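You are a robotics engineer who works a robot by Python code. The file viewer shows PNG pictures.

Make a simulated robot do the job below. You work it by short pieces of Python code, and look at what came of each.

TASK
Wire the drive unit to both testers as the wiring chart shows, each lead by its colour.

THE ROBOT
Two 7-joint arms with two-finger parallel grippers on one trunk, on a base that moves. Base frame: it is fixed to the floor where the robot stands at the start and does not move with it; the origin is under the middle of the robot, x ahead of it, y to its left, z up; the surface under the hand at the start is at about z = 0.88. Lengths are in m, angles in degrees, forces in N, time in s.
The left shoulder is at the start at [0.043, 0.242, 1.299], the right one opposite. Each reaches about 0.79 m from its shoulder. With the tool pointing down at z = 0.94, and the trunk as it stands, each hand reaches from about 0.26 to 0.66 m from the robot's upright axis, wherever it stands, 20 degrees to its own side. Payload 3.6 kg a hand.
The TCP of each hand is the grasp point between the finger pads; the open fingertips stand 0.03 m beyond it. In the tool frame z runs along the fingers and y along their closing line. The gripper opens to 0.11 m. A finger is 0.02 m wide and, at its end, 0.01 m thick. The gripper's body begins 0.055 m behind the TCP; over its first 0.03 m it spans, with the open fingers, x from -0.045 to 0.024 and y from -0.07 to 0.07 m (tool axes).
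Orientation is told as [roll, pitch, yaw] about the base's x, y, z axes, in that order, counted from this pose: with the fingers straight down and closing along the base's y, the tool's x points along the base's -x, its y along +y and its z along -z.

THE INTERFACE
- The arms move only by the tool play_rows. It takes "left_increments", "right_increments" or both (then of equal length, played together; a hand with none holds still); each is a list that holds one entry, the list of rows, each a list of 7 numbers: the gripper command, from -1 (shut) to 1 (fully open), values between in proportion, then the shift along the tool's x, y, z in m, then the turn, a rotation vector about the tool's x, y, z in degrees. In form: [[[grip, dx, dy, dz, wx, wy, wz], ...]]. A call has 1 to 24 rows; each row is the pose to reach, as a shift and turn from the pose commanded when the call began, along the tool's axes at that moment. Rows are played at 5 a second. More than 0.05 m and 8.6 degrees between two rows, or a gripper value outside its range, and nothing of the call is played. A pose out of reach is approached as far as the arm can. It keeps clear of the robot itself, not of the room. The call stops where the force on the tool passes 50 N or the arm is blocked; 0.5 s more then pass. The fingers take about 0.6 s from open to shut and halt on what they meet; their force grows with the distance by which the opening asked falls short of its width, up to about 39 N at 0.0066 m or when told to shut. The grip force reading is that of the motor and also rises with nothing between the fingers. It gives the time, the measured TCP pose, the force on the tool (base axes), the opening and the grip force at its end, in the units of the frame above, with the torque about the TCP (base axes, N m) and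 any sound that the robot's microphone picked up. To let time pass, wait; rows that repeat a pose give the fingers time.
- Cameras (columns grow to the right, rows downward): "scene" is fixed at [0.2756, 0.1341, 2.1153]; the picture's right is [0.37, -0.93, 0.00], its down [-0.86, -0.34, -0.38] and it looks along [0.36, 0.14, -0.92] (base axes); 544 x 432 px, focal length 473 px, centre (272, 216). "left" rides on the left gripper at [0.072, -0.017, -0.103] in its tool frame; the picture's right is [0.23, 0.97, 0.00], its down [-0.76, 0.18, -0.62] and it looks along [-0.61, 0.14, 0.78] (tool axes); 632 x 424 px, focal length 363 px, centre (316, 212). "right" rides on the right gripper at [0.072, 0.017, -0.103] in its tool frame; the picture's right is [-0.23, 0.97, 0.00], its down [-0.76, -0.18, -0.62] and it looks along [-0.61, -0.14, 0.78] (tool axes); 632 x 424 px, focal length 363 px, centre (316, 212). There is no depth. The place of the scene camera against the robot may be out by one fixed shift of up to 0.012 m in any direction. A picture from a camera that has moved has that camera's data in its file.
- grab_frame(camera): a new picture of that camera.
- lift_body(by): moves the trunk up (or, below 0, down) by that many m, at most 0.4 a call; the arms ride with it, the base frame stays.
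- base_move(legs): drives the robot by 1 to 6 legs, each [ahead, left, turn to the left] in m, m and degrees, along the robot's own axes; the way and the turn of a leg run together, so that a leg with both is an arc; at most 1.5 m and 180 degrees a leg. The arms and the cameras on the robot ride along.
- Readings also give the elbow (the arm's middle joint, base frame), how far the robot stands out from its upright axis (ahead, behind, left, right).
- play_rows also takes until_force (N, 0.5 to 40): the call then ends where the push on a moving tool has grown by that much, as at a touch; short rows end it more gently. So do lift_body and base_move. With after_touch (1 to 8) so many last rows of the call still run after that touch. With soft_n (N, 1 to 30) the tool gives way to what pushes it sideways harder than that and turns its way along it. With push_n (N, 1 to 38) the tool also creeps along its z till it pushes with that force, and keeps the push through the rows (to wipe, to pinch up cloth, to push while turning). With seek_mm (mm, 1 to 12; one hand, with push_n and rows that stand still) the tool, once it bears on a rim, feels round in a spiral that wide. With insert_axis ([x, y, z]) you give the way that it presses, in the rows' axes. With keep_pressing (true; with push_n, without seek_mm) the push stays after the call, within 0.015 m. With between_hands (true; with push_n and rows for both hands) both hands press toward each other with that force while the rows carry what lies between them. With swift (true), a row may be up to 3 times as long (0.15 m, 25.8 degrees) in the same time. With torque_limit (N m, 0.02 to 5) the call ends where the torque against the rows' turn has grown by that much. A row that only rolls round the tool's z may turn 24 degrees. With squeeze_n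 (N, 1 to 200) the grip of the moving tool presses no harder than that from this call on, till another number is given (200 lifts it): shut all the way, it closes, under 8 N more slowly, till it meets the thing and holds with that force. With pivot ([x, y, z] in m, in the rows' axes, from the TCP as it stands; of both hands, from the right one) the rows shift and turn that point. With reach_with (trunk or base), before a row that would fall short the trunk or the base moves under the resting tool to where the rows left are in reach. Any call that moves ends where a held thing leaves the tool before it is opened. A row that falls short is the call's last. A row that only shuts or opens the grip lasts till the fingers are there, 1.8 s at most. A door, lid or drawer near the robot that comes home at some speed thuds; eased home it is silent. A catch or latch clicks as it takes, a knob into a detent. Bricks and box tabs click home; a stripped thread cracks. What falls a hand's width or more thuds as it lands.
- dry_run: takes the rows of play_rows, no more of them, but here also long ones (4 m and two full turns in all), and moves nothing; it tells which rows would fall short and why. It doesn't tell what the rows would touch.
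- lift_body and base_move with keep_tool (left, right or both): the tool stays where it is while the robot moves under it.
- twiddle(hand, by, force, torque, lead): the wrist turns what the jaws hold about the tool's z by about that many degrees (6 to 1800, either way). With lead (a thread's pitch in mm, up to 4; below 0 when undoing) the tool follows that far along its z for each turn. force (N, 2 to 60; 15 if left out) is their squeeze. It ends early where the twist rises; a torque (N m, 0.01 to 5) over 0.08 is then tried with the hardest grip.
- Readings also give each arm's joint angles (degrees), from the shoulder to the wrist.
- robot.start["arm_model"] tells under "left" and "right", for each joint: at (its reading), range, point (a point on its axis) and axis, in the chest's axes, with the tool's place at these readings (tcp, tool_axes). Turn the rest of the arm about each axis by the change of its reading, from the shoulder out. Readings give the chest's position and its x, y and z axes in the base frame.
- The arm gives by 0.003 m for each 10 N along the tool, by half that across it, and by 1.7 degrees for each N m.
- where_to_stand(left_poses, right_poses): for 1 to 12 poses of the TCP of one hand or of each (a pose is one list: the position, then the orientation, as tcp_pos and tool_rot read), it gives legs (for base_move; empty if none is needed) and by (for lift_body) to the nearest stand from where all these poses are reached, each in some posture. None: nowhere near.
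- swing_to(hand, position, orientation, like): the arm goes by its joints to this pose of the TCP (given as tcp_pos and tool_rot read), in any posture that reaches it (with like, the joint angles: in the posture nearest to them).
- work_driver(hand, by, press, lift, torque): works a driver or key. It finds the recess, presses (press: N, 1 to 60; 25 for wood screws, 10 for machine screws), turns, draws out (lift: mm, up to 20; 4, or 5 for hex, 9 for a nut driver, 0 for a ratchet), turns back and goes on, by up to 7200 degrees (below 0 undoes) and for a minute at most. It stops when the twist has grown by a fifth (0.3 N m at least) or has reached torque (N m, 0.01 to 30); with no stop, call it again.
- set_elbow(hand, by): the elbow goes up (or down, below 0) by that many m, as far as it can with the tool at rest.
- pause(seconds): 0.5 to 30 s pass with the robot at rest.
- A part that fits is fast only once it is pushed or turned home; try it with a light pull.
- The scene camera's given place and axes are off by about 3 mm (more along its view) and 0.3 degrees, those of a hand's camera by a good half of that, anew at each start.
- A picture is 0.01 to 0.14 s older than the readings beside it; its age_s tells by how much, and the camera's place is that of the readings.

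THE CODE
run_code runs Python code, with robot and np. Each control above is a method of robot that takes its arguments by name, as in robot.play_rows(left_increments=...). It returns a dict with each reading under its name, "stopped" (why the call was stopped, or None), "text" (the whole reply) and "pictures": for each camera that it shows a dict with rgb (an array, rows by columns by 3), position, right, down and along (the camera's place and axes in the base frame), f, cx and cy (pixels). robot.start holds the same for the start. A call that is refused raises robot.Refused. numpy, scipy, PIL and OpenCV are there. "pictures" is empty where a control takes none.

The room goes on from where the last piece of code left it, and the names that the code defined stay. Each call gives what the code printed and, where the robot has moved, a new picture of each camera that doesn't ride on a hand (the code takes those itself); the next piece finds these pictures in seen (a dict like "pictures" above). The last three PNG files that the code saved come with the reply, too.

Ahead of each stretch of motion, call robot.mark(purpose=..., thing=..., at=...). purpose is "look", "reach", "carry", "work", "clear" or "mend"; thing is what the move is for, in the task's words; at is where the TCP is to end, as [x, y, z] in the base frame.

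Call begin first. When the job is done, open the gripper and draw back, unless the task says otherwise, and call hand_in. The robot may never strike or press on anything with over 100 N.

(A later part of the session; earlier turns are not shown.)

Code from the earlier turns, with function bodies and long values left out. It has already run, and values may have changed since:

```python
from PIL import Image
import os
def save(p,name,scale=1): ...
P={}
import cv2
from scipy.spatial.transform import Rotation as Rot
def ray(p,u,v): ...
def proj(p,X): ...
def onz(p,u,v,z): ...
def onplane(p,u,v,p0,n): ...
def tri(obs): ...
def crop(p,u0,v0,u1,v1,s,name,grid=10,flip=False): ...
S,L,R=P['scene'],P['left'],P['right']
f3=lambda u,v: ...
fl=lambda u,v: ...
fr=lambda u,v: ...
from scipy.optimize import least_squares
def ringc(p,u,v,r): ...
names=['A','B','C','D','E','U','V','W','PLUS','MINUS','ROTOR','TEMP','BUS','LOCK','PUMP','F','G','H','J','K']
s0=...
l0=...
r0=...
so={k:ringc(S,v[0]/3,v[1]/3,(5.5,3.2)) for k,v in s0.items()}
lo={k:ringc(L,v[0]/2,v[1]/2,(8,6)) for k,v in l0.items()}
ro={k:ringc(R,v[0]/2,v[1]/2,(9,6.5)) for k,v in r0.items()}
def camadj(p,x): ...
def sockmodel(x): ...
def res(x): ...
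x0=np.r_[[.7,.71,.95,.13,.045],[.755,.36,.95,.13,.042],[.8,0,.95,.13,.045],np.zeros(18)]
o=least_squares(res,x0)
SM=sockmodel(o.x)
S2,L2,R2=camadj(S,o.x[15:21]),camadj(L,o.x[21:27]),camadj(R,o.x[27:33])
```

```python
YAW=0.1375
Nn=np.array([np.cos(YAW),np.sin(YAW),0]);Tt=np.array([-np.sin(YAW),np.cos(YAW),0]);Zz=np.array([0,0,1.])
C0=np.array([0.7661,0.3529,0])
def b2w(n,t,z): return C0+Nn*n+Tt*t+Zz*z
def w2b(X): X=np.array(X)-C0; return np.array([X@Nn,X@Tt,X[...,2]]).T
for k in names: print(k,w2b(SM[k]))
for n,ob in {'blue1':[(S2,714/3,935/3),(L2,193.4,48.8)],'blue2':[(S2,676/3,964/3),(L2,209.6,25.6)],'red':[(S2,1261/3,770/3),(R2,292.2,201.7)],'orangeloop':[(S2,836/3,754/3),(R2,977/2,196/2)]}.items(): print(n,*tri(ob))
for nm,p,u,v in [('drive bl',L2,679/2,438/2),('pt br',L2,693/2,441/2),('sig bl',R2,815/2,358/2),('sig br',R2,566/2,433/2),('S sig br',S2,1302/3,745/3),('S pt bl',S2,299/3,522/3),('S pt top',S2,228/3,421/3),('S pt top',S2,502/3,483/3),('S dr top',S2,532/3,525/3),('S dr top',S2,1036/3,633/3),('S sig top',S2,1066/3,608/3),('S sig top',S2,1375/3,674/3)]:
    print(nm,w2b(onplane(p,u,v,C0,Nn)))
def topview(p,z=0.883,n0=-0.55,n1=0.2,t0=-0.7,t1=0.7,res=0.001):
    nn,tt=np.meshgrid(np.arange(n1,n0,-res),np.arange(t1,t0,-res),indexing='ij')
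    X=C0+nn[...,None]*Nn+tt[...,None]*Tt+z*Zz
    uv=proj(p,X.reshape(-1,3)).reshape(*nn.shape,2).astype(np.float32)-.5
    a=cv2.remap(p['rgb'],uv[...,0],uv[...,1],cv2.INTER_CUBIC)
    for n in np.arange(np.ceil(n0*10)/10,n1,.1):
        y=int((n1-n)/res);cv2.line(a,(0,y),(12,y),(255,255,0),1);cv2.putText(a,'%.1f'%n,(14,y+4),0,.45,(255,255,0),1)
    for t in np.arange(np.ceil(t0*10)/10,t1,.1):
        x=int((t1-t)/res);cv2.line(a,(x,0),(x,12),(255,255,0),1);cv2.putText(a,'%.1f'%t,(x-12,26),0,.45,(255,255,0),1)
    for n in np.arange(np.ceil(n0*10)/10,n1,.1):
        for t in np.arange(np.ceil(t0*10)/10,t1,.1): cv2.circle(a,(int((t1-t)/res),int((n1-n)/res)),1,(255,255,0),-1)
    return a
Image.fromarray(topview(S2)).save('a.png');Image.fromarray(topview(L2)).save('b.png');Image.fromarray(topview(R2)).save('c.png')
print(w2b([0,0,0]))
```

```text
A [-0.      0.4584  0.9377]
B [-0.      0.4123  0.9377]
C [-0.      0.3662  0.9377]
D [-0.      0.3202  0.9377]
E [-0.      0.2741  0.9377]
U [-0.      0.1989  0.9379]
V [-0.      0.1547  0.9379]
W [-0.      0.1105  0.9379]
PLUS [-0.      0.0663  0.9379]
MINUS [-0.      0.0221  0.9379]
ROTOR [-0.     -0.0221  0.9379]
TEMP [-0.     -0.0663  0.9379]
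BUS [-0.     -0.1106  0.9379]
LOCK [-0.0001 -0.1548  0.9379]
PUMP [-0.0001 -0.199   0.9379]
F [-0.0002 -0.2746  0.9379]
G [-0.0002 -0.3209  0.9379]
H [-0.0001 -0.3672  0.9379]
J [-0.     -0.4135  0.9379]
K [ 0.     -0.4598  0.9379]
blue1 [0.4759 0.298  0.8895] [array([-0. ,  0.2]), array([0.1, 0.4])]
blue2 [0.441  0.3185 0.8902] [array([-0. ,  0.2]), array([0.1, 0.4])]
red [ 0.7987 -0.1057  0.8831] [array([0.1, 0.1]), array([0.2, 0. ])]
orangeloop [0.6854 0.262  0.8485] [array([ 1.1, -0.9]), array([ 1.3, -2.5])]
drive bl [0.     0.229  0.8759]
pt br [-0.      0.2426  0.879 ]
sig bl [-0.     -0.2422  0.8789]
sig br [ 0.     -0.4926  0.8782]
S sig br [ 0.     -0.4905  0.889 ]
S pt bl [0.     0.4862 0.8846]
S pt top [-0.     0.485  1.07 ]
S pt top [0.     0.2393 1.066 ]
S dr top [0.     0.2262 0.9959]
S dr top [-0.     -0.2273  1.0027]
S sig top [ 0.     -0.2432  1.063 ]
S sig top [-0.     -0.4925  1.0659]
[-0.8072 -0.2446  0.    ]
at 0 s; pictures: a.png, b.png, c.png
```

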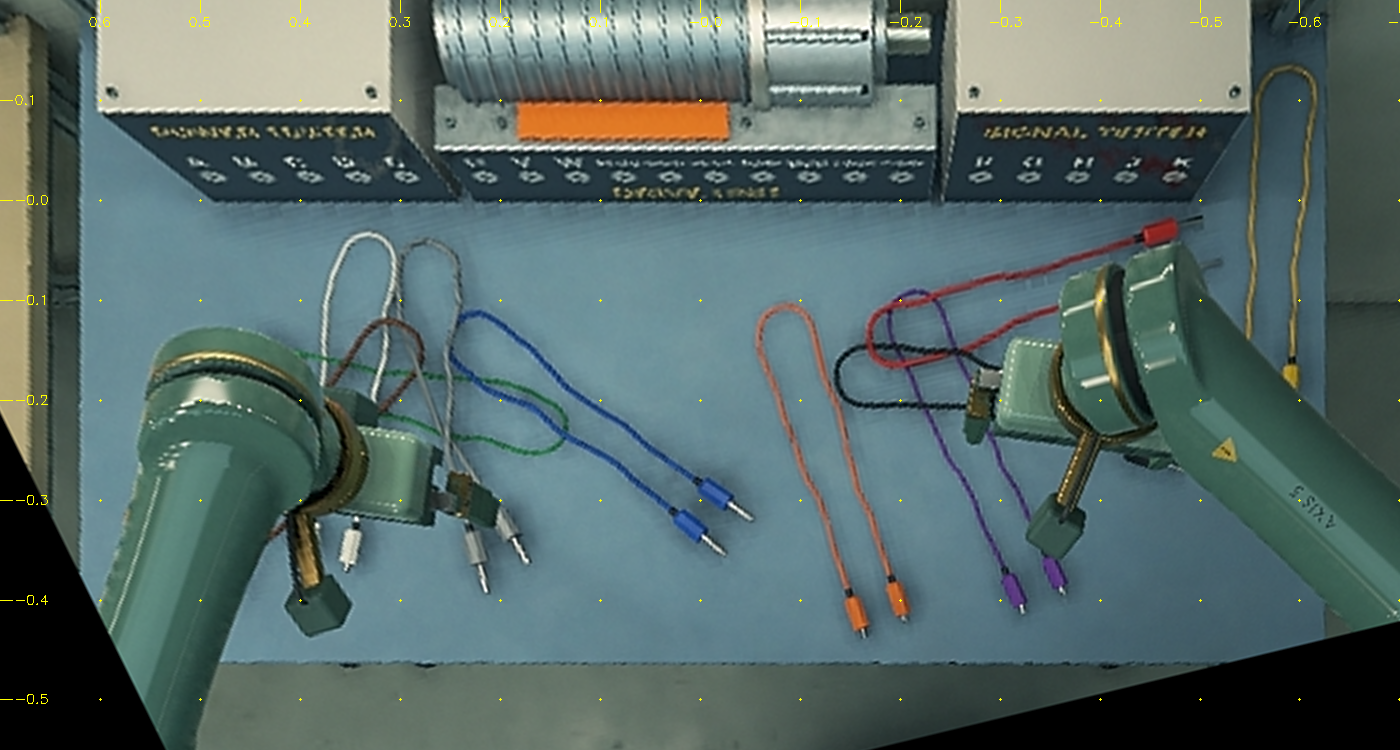

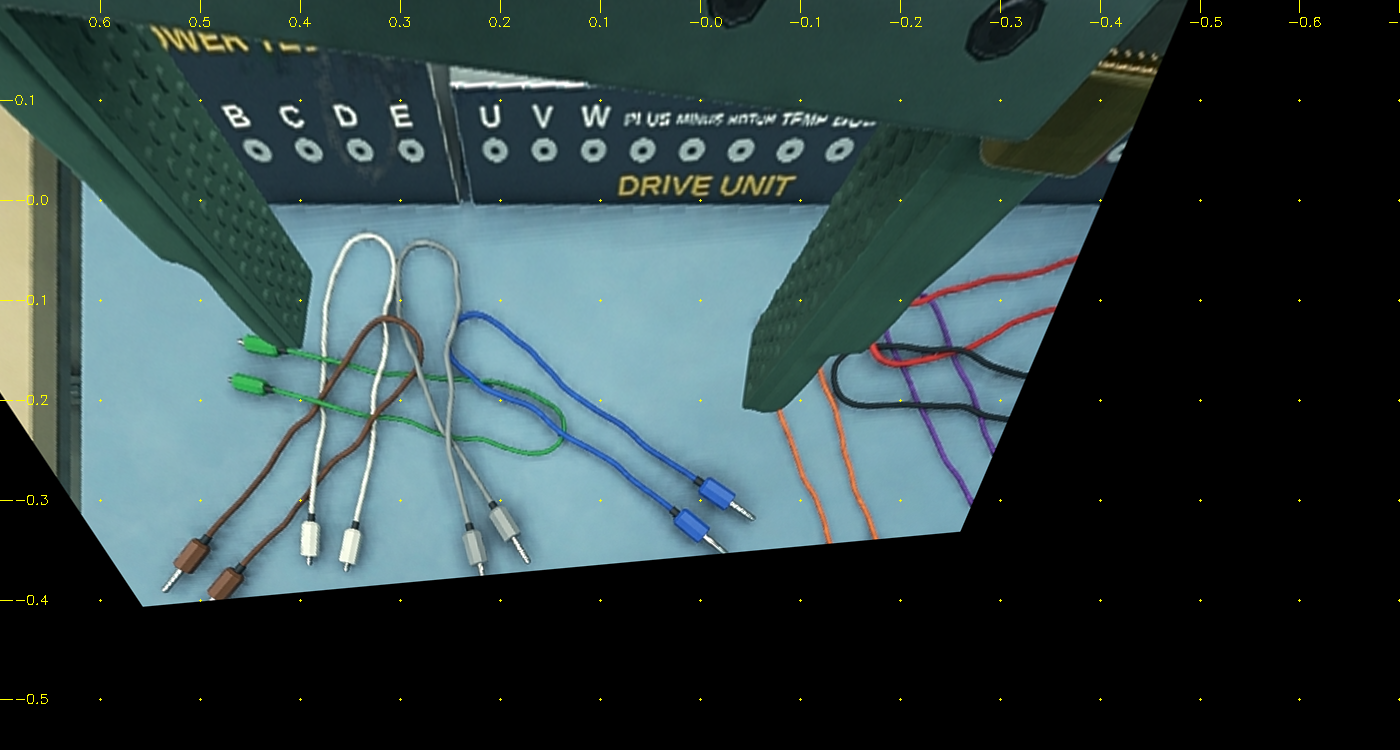

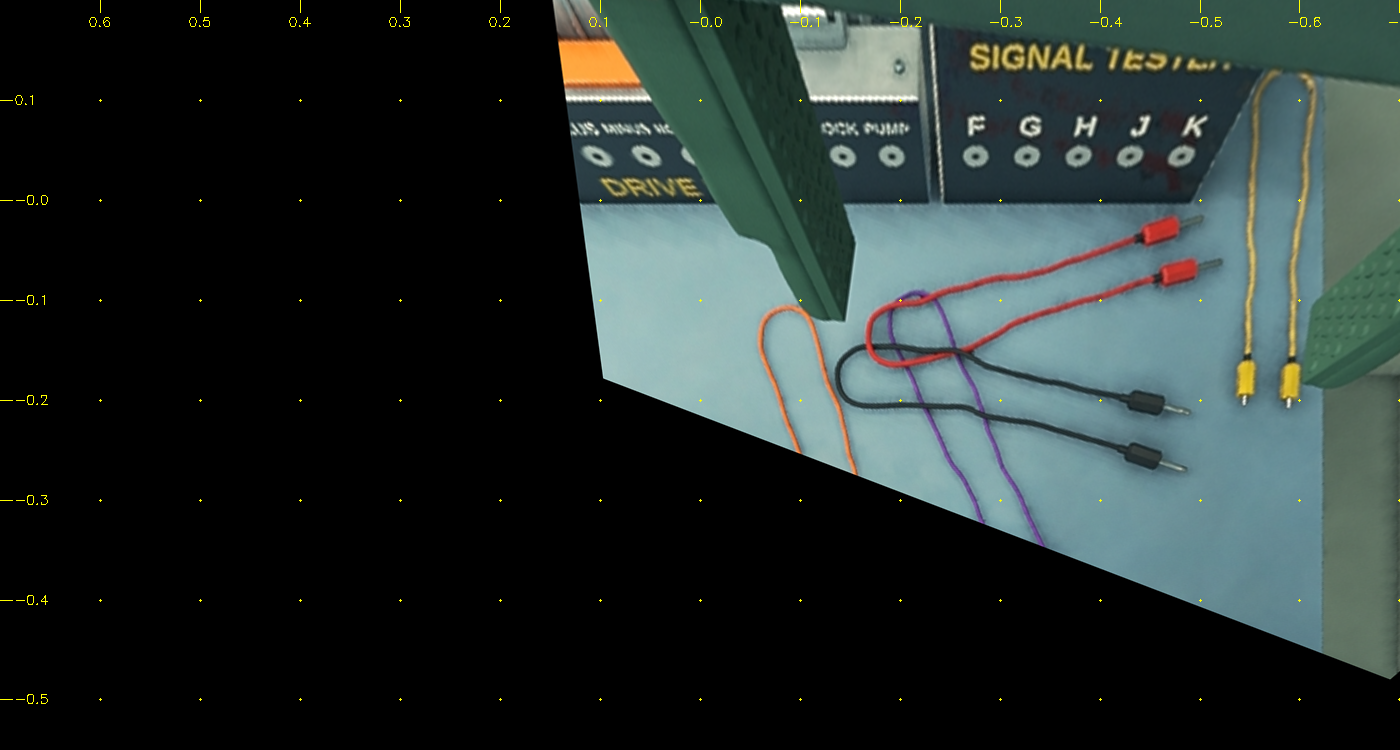

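```python
import time
R0=np.array([[-1,0,0],[0,1,0],[0,0,-1.]])
def rpy2R(r): return Rot.from_euler('xyz',r,degrees=True).as_matrix()@R0
def R2rpy(M): return Rot.from_matrix(M@R0.T).as_euler('xyz',degrees=True)
def toolR(psi,th=35):
    # psi: pin heading in bench frame (deg, 0 = into the panel, + to the left)
    return Rot.from_euler('z',np.radians(psi)+YAW).as_matrix()@Rot.from_euler('y',-th,degrees=True).as_matrix()@R0
print(toolR(0),R2rpy(toolR(0)))
def pose6(p,M): return [float(v) for v in list(p)+list(R2rpy(M))]
def gpose(n,t,z,psi,th=35,d=0.024):
    M=toolR(psi,th); return b2w(n,t,z)-M[:,2]*d,M
for lab,lp,rp in [('A/K',[gpose(-.016,.458,.938,0)],[gpose(-.016,-.46,.938,0)]),('A/V',[gpose(-.016,.458,.938,0)],[gpose(-.016,.155,.938,0)]),('TEMP/J',[gpose(-.016,-.066,.938,0)],[gpose(-.016,-.41,.938,0)]),('K',None,[gpose(-.016,-.46,.938,0)]),('red',[gpose(-.072,-.478,.887,-75)],[gpose(-.03,-.46,.887,-75)])]:
    kw={}
    if lp: kw['left_poses']=[pose6(*a) for a in lp]
    if rp: kw['right_poses']=[pose6(*a) for a in rp]
    try:
        r=robot.where_to_stand(**kw); print(lab,r['text'])
    except Exception as e: print(lab,e)
for uv in [(816/3,170/3),(816/3,110/3),(1420/3,88/3)]:
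    print([np.round(w2b(onz(S2,*uv,z)),3) for z in (1.3,1.45,1.6,1.7)])
print('chart bottom',[w2b(onplane(S2,u/3,v/3,C0+Nn*n,Nn)) for n in (.18,.22) for u,v in [(520,293),(1153,421),(816,170)]])
print('beige',[w2b(onz(S2,u/3,v/3,.88)) for u,v in [(195,332),(0,760)]],w2b(onz(L2,1060/2,500/2,.88)),w2b(onz(L2,1264/2,200/2,.88)))
crop(L,290,70,470,220,8,'a.png')
crop(R,330,40,470,145,10,'b.png')
```

```text
[[-0.8114 -0.1371  0.5682]
 [-0.1123  0.9906  0.0786]
 [-0.5736  0.     -0.8192]] [ -0.     -35.       7.8782]
A/K legs: [[0.225, 0.225, 0.0]]
by: 0.0
A/V legs: [[0.225, 0.375, 0.0], [0.0, 0.0, 15.0]]
by: 0.0
TEMP/J legs: [[0.15, 0.075, 0.0]]
by: -0.1
K legs: [[0.15, 0.075, 0.0]]
by: -0.1
red legs: [[0.225, 0.0, 0.0]]
by: -0.1
[array([0.187, 0.013, 1.3  ]), array([ 0.059, -0.018,  1.45 ]), array([-0.07 , -0.049,  1.6  ]), array([-0.155, -0.07 ,  1.7  ])]
[array([0.242, 0.026, 1.3  ]), array([ 0.103, -0.007,  1.45 ]), array([-0.035, -0.041,  1.6  ]), array([-0.127, -0.063,  1.7  ])]
[array([ 0.37 , -0.409,  1.3  ]), array([ 0.208, -0.362,  1.45 ]), array([ 0.046, -0.316,  1.6  ]), array([-0.062, -0.285,  1.7  ])]
chart bottom [array([0.18  , 0.2802, 1.0789]), array([ 0.18  , -0.2838,  1.0823]), array([0.18  , 0.0109, 1.3081]), array([0.22  , 0.3053, 1.0189]), array([ 0.22  , -0.2912,  1.0225]), array([0.22  , 0.0205, 1.2613])]
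beige [array([0.1853, 0.6767, 0.88  ]), array([-0.2927,  0.6626,  0.88  ])] [0.0434 0.6348 0.88  ] [-0.2794  0.6444  0.88  ]
at 0 s; pictures: scene, a.png, b.png
```

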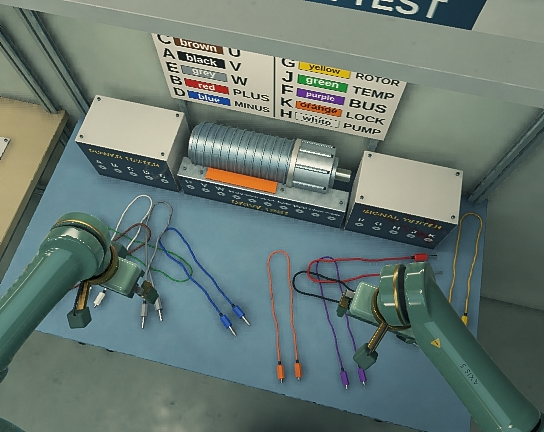

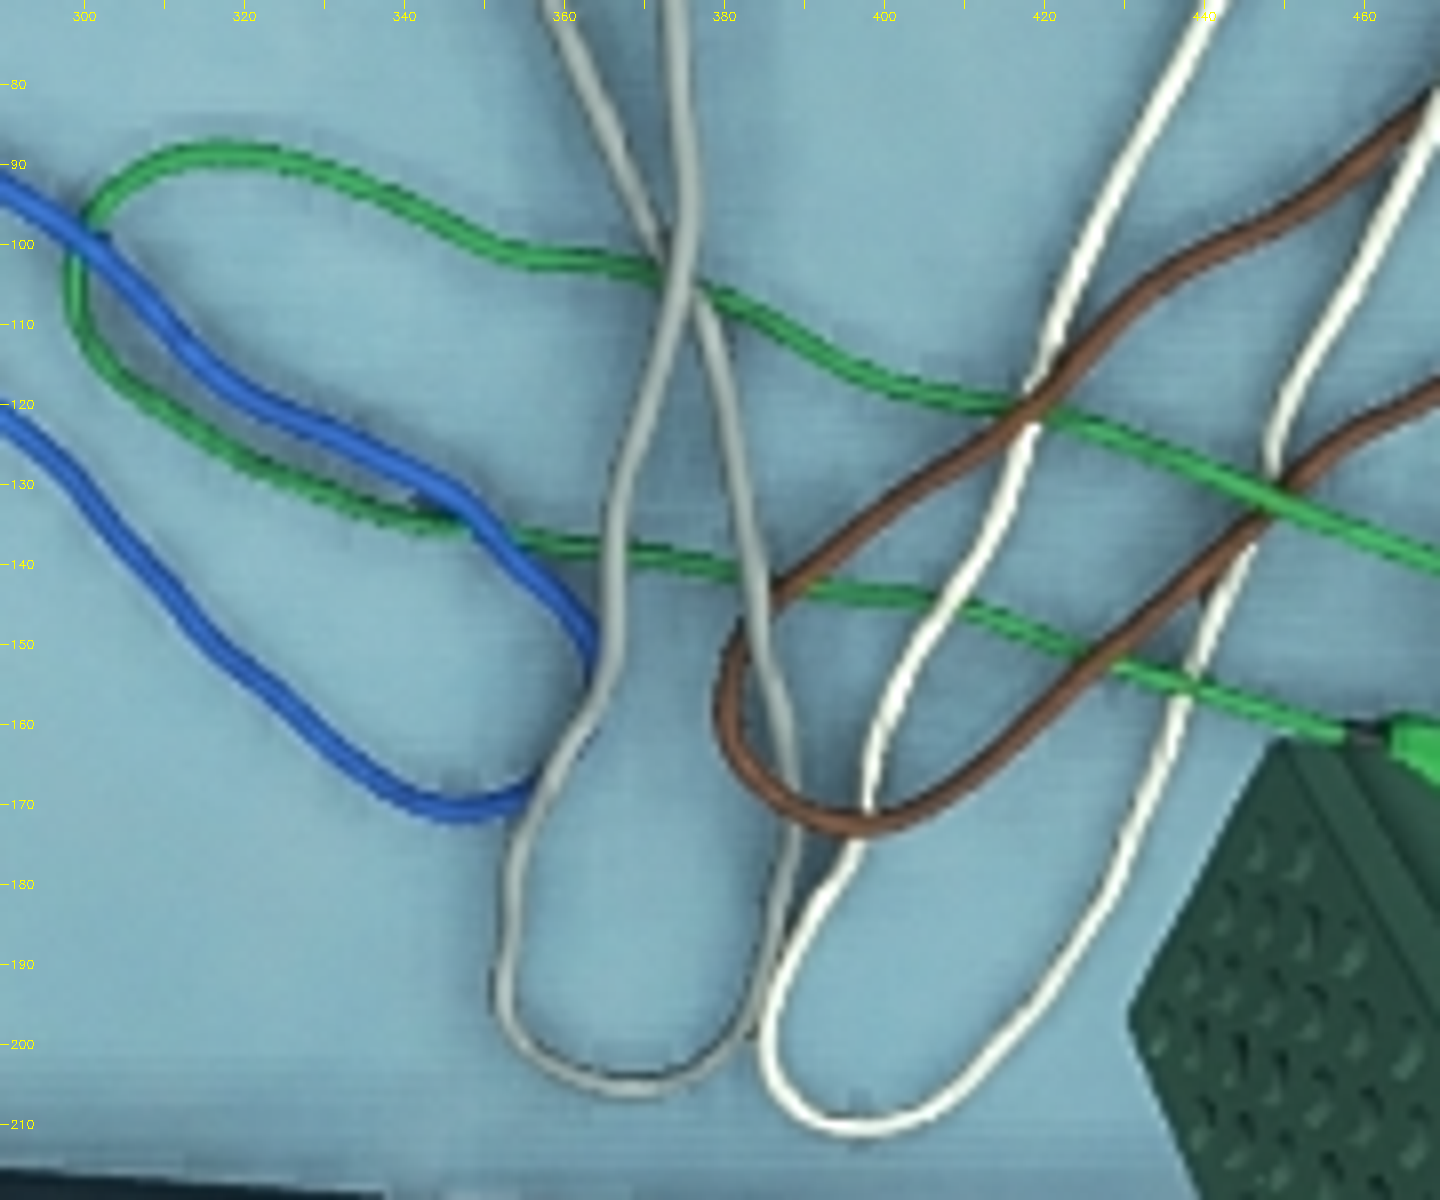

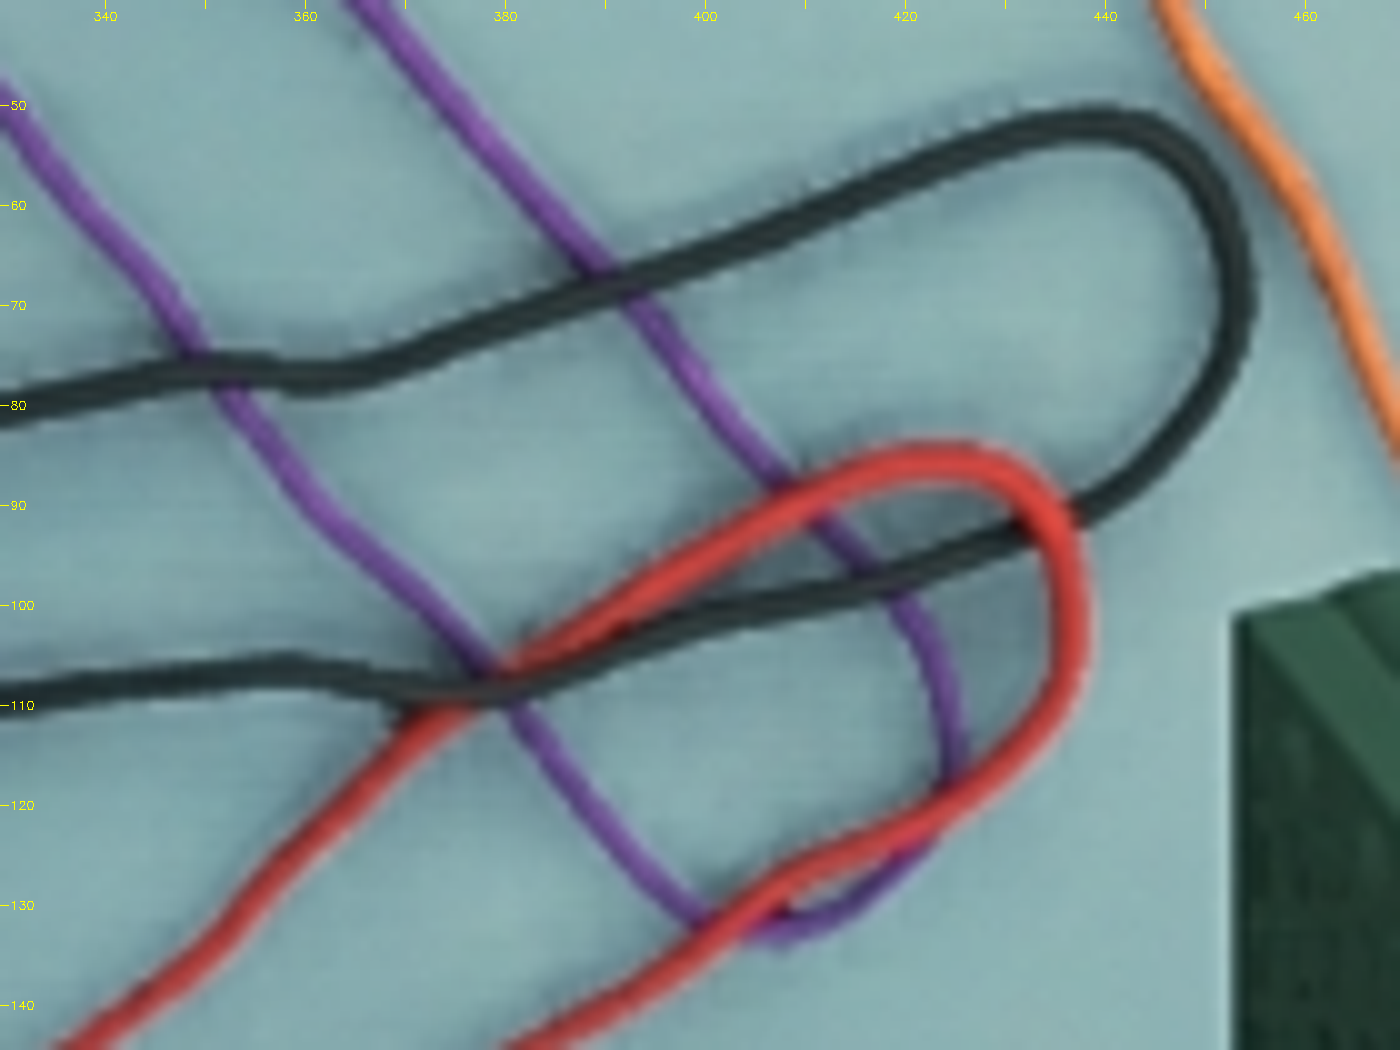

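```python
AM=robot.start['arm_model']
ST=dict(robot.start)
def chest(st=None):
    st=st or ST
    return np.array(st['chest position']),np.array(st['chest axes']).T
def fk_c(h,q,full=False):
    m=AM[h];Rm=np.eye(3);t=np.zeros(3);pts=[];axs=[]
    for i in range(7):
        a=np.array(m['axis'][i]);a=a/np.linalg.norm(a);p=np.array(m['point'][i])
        pts.append(Rm@p+t);axs.append(Rm@a)
        th=np.radians(q[i]-m['at'][i]);K=np.array([[0,-a[2],a[1]],[a[2],0,-a[0]],[-a[1],a[0],0]])
        Ri=np.eye(3)+np.sin(th)*K+(1-np.cos(th))*K@K
        t=Rm@(p-Ri@p)+t;Rm=Rm@Ri
    pos=Rm@np.array(m['tcp'])+t;M=Rm@np.array(m['tool_axes']).T
    return (pos,M,np.array(pts),np.array(axs)) if full else (pos,M)
cp,cR=chest()
for h in ['left','right']:
    p,M=fk_c(h,ST[h+'_joint angles']);print(cp+cR@p,ST[h+'_tcp_pos'],R2rpy(cR@M))
def rowfor(p0,M0,p,M,g): return [float(g)]+[float(v) for v in M0.T@(p-p0)]+[float(v) for v in np.degrees(Rot.from_matrix(M0.T@M).as_rotvec())]
p0,M0=np.array(ST['left_tcp_pos']),rpy2R(ST['left_tool_rot'])
for x in [.66,.70,.74,.78,.82,.86,.9,.95]:
    M=rpy2R([0,-35,0]);p=np.array([x,.24,.958])
    r=robot.dry_run(left_increments=[[rowfor(p0,M0,p,M,1)]]);print(x,r['text'])
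print(r.keys())
```

```text
[0.3784 0.4485 1.3191] [0.3788, 0.4486, 1.3195] [-0.0684  0.0228  0.0664]
[0.4744 0.0147 1.3339] [0.4734, 0.0145, 1.3338] [-0.0233  0.0261 -0.0551]
0.66 every row is in reach
0.7 every row is in reach
0.74 left hand would fall short: row 1 (row 1: the arm is stretched; short by 0.019 m and 1.0 degrees; the last pose is in reach with the trunk moved by -0.15 m; with reach_with the robot looks for a place from which the rows are in reach)
0.78 left hand would fall short: row 1 (row 1: the arm is stretched; short by 0.074 m and 4.0 degrees; the last pose is in reach with the trunk moved by -0.25 m; with reach_with the robot looks for a place from which the rows are in reach)
0.82 left hand would fall short: row 1 (row 1: the arm is stretched; short by 0.13 m and 7.0 degrees; the last pose is in reach with the trunk moved by -0.25 m; with reach_with the robot looks for a place from which the rows are in reach)
0.86 left hand would fall short: row 1 (row 1: the arm is stretched; short by 0.183 m and 10.0 degrees; the last pose is in reach with the trunk moved by -0.35 m; with reach_with the robot looks for a place from which the rows are in reach)
0.9 left hand would fall short: row 1 (row 1: the arm is stretched; short by 0.237 m and 12.0 degrees; no clear posture reaches the last pose from here; it does with the base 0.1 m ahead and 0.0 to the left and the trunk moved by -0.3; with reach_with the robot looks for a place from which the rows are in reach)
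0.95 left hand would fall short: row 1 (row 1: the arm is stretched; short by 0.301 m and 15.0 degrees; no clear posture reaches the last pose from here; it does with the base 0.2 m ahead and 0.0 to the left and the trunk moved by -0.15; with reach_with the robot looks for a place from which the rows are in reach)
dict_keys(['stopped', 'text', 'left hand would fall short', 'pictures'])
at 0 s; pictures: scene
```

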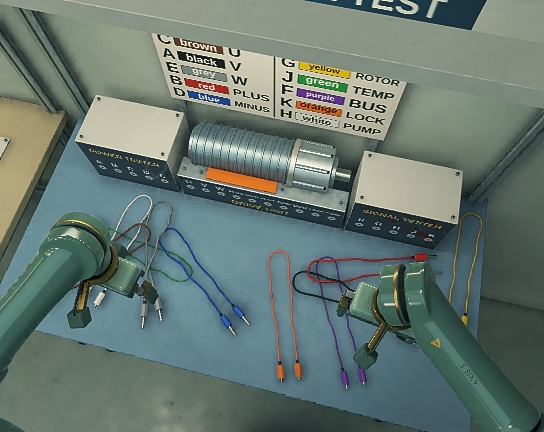

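```python
import re
def need(wx,wz,wy=.242):
    M=rpy2R([0,-45,0]);p=np.array([wx,wy,wz])+M[:,2]*.19
    t=robot.dry_run(left_increments=[[rowfor(p0,M0,p,M,1)]])['text']
    if 'every row' in t: return 0
    m=re.search(r'in reach with the trunk moved by (-?[\d.]+)',t)
    return float(m.group(1)) if m else None
t0=time.time()
for wz in (1.0,1.1,1.2):
    print(wz,[(round(x,3),need(x,wz)) for x in np.arange(.58,.82,.015)])
print(time.time()-t0)
# gripper outline in tool frame from left picture
pt,Mt=np.array(ST['left_tcp_pos']),rpy2R(ST['left_tool_rot'])
def totool(p,pt,Mt):
    q=dict(p);q['position']=Mt.T@(p['position']-pt)
    for k in ['right','down','along']: q[k]=Mt.T@p[k]
    return q
Lt=totool(L,pt,Mt);print({k:v for k,v in Lt.items() if k!='rgb'})
for nm,u,v,ax,val in [('body L',108,450,0,.024),('body R',1160,612,0,.024),('body L2',0,590,0,.024),('body R2',1264,790,0,.024),('tipL in near',366,212,1,-.055),('tipL in far',367,285,1,-.055),('tipR in near',903,326,1,.055),('tipR in far',863,393,1,.055),('tipL out',318,206,0,.01),('step',268,262,0,.01),('step2',220,267,0,.01),('base',78,416,0,.01)]:
    e=np.eye(3)[ax];print(nm,onplane(Lt,u/2,v/2,e*val,e))
crop(L,60,80,220,250,6,'a.png');crop(L,410,140,600,320,6,'b.png');crop(S,320,250,470,380,8,'c.png')
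```

```text
1.0 [(np.float64(0.58), -0.1), (np.float64(0.595), -0.15), (np.float64(0.61), -0.15), (np.float64(0.625), -0.15), (np.float64(0.64), -0.2), (np.float64(0.655), -0.2), (np.float64(0.67), -0.25), (np.float64(0.685), -0.3), (np.float64(0.7), -0.3), (np.float64(0.715), -0.35), (np.float64(0.73), -0.35), (np.float64(0.745), -0.4), (np.float64(0.76), -0.35), (np.float64(0.775), -0.4), (np.float64(0.79), -0.4), (np.float64(0.805), None)]
1.1 [(np.float64(0.58), 0), (np.float64(0.595), 0), (np.float64(0.61), 0), (np.float64(0.625), -0.15), (np.float64(0.64), -0.15), (np.float64(0.655), -0.2), (np.float64(0.67), -0.25), (np.float64(0.685), -0.15), (np.float64(0.7), -0.2), (np.float64(0.715), -0.25), (np.float64(0.73), -0.3), (np.float64(0.745), -0.35), (np.float64(0.76), -0.4), (np.float64(0.775), None), (np.float64(0.79), None), (np.float64(0.805), None)]
1.2 [(np.float64(0.58), 0), (np.float64(0.595), 0), (np.float64(0.61), 0), (np.float64(0.625), 0), (np.float64(0.64), None), (np.float64(0.655), -0.05), (np.float64(0.67), -0.1), (np.float64(0.685), -0.15), (np.float64(0.7), -0.2), (np.float64(0.715), -0.3), (np.float64(0.73), None), (np.float64(0.745), None), (np.float64(0.76), None), (np.float64(0.775), None), (np.float64(0.79), None), (np.float64(0.805), None)]
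16.211899042129517
{'position': array([ 0.073 , -0.0159, -0.1042]), 'right': array([0.2283, 0.9736, 0.0006]), 'down': array([-0.7615,  0.179 , -0.6231]), 'along': array([-0.6067,  0.1417,  0.7822]), 'f': 362.8, 'cx': 316.0, 'cy': 212.0, 'age_s': 0.026}
body L [ 0.024  -0.0499 -0.0576]
body R [ 0.024   0.053  -0.0565]
body L2 [ 0.024  -0.0492 -0.0722]
body R2 [ 0.024   0.0509 -0.0752]
tipL in near [ 0.0046 -0.055   0.0367]
tipL in far [-0.0127 -0.055   0.0378]
tipR in near [0.0113 0.055  0.0235]
tipR in far [-0.0071  0.055   0.025 ]
tipL out [ 0.01   -0.06    0.0239]
step [ 0.01   -0.0601  0.0011]
step2 [ 0.01   -0.0655 -0.0032]
base [ 0.01   -0.0651 -0.0399]
at 0 s; pictures: scene, a.png, b.png, c.png
```

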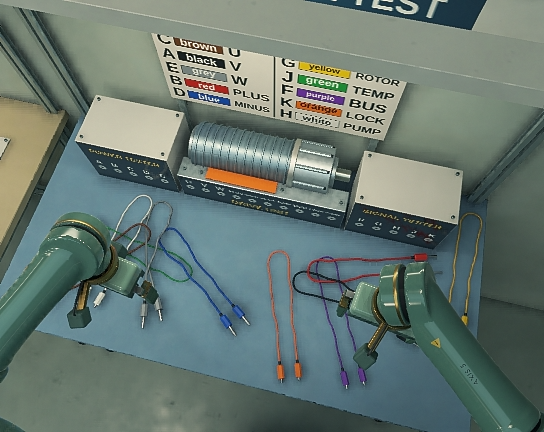

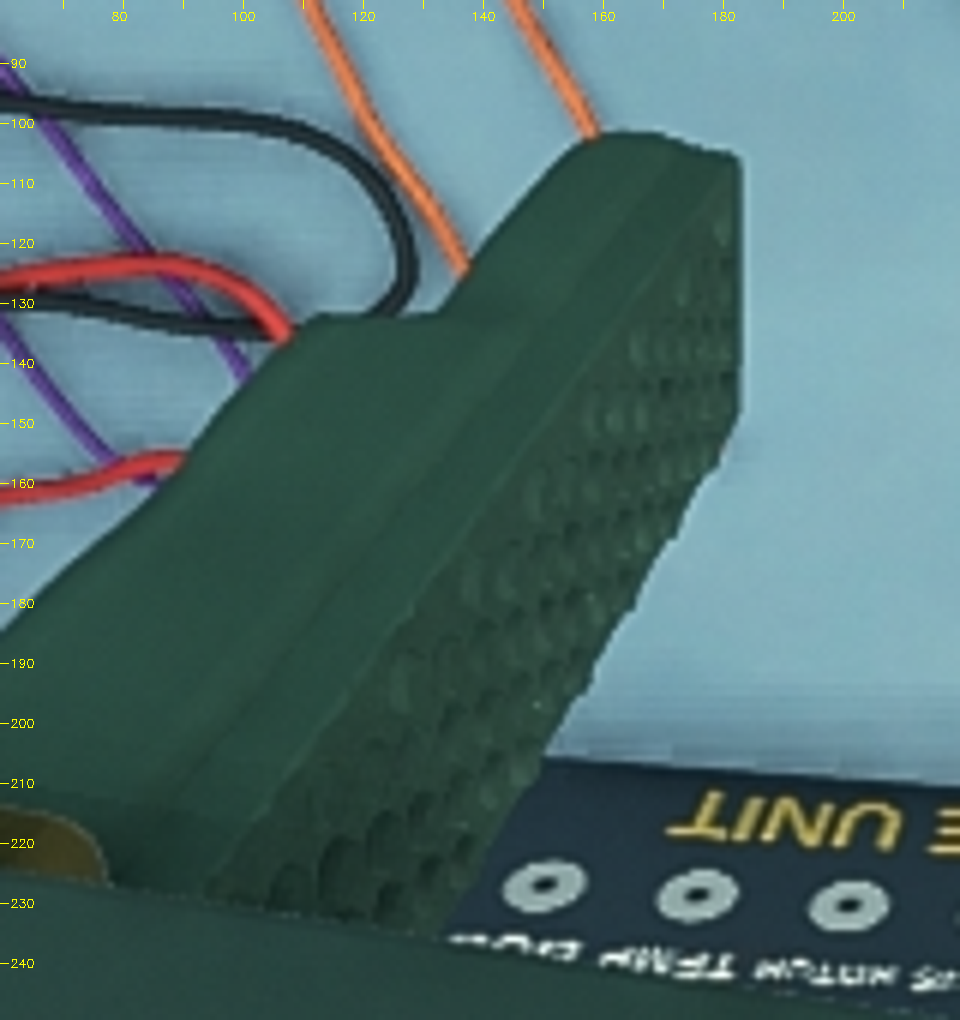

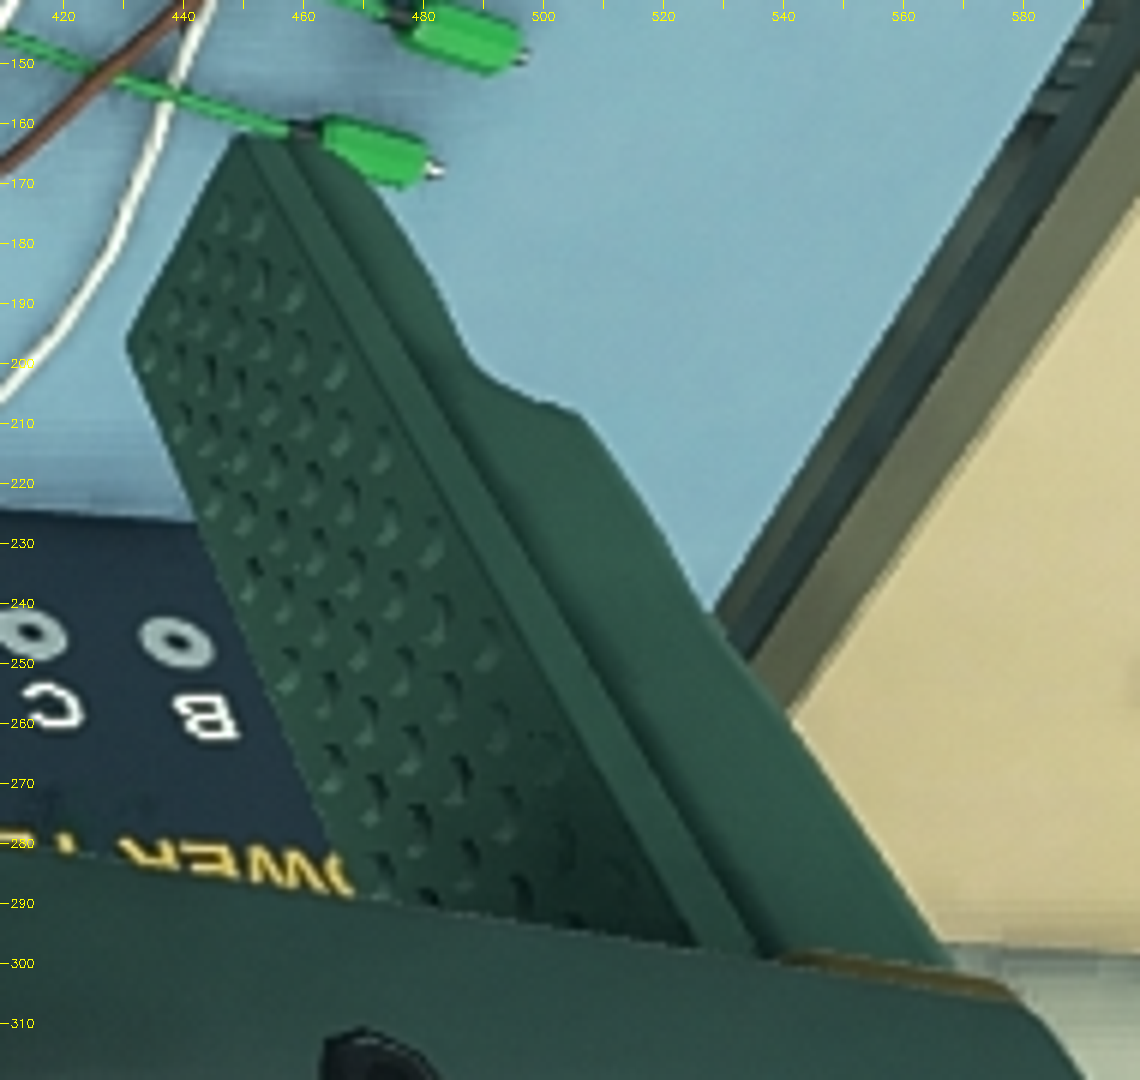

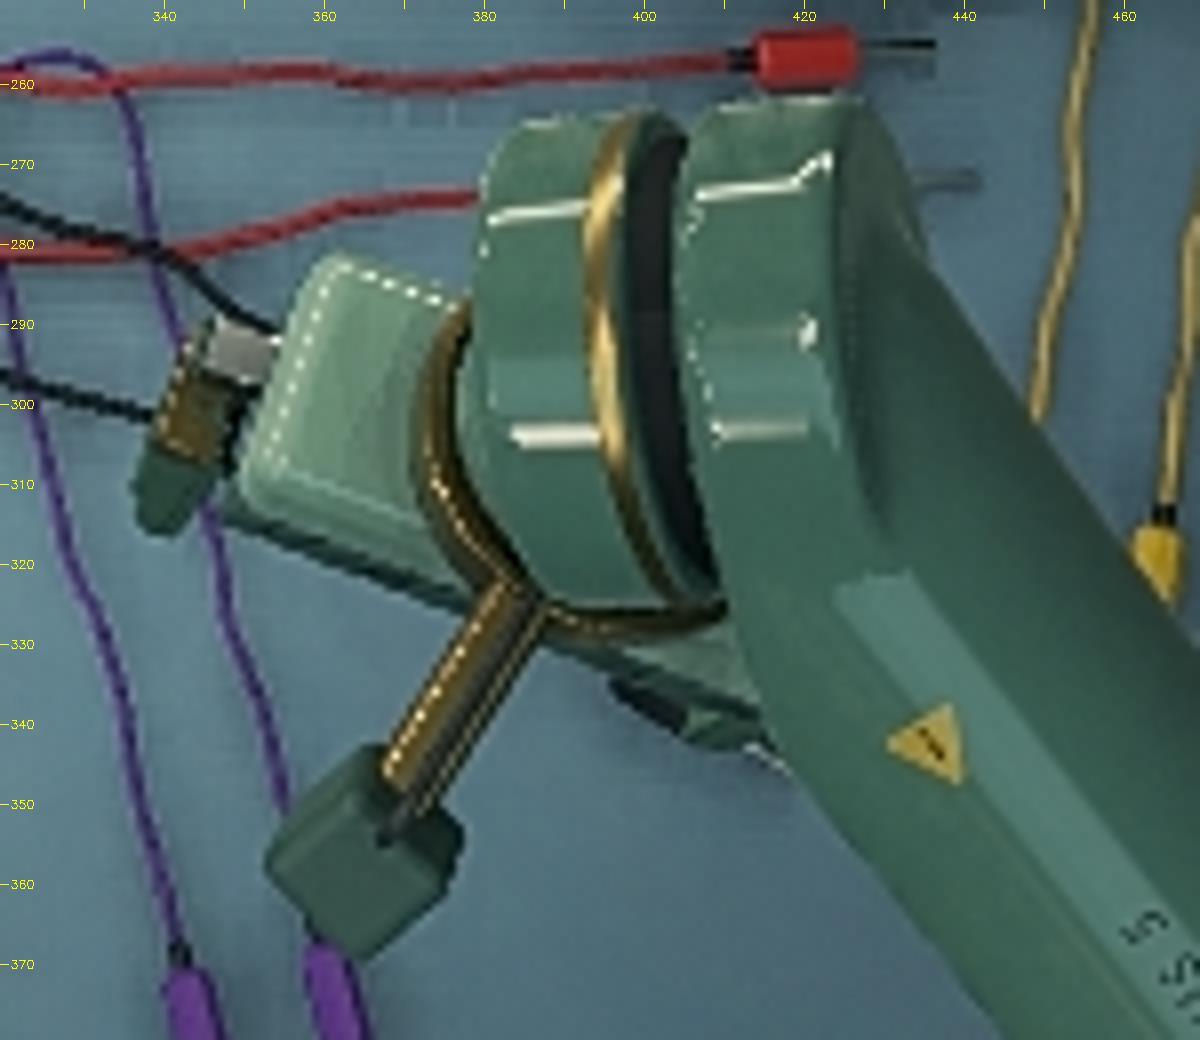

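```python
def upd(r):
    for k,v in r.items():
        if k not in('pictures','text'): ST[k]=v
    return r
def legto(n,t,hd=None):
    x,y,h=ST['robot x, y, heading'];h=np.radians(h)
    tg=b2w(n,t,0)[:2];hd=YAW if hd is None else hd
    d=np.array([[np.cos(h),np.sin(h)],[-np.sin(h),np.cos(h)]])@(tg-[x,y]);a=hd-h
    V=np.eye(2) if abs(a)<1e-4 else np.array([[np.sin(a),-(1-np.cos(a))],[1-np.cos(a),np.sin(a)]])/a
    v=np.linalg.solve(V,d);return [float(v[0]),float(v[1]),float(np.degrees(a))]
lg=legto(-0.735,-0.35);print(lg)
robot.mark(purpose='reach',thing='red lead',at=[float(v) for v in b2w(-.072,-.478,.907)])
r=upd(robot.base_move(legs=[lg]));print(r['text'])
x,y,h=ST['robot x, y, heading'];print(w2b([x,y,0]))
p=robot.grab_frame(camera='scene')['pictures']['scene'];save(p,'s.png',2.5)
P1={c:robot.grab_frame(camera=c)['pictures'][c] for c in ['left','right']}
save(P1['left'],'l.png',2);save(P1['right'],'r.png',2)
```

```text
[0.07817801466587886, -0.1014545059052387, 7.9781696830488205]
time_s: 1.7
left_tcp_pos: [0.3927, 0.4016, 1.3185]
left_tool_rot: [0.0, 0.0, 8.2]
left_ft_force: [-0.5, -0.1, -0.7]
left_wrist_torque: [-0.05, -0.01, 0.03]
left_gripper_width: 0.1101
left_grasp_force: 0.1
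left_joint angles: [161.4, 68.1, -136.1, 95.7, 163.9, -135.7, 72.3]
left_elbow: [0.1239, 0.4352, 1.415]
right_tcp_pos: [0.5496, -0.0134, 1.3346]
right_tool_rot: [-0.1, 0.0, 8.2]
right_ft_force: [-0.3, 0.2, -0.3]
right_wrist_torque: [-0.02, -0.04, -0.01]
right_gripper_width: 0.1099
right_grasp_force: 0.0
right_joint angles: [129.3, -0.3, -104.9, 59.6, -92.4, 118.8, -163.0]
right_elbow: [0.4113, -0.2652, 1.4745]
trunk travel left (down, up): [-0.414, 0.349]
robot x, y, heading: [0.0844, -0.0939, 8.1]
stands out: [0.529, 0.326, 0.595, 0.301]
chest position: [0.1059, -0.0924, 1.2996]
chest axes: [[0.9879, 0.1414, -0.0643], [-0.1418, 0.9899, -0.0015], [0.0635, 0.0106, 0.9979]]
[-0.7365 -0.3491  0.    ]
at 2 s; pictures: scene, s.png, l.png, r.png
```

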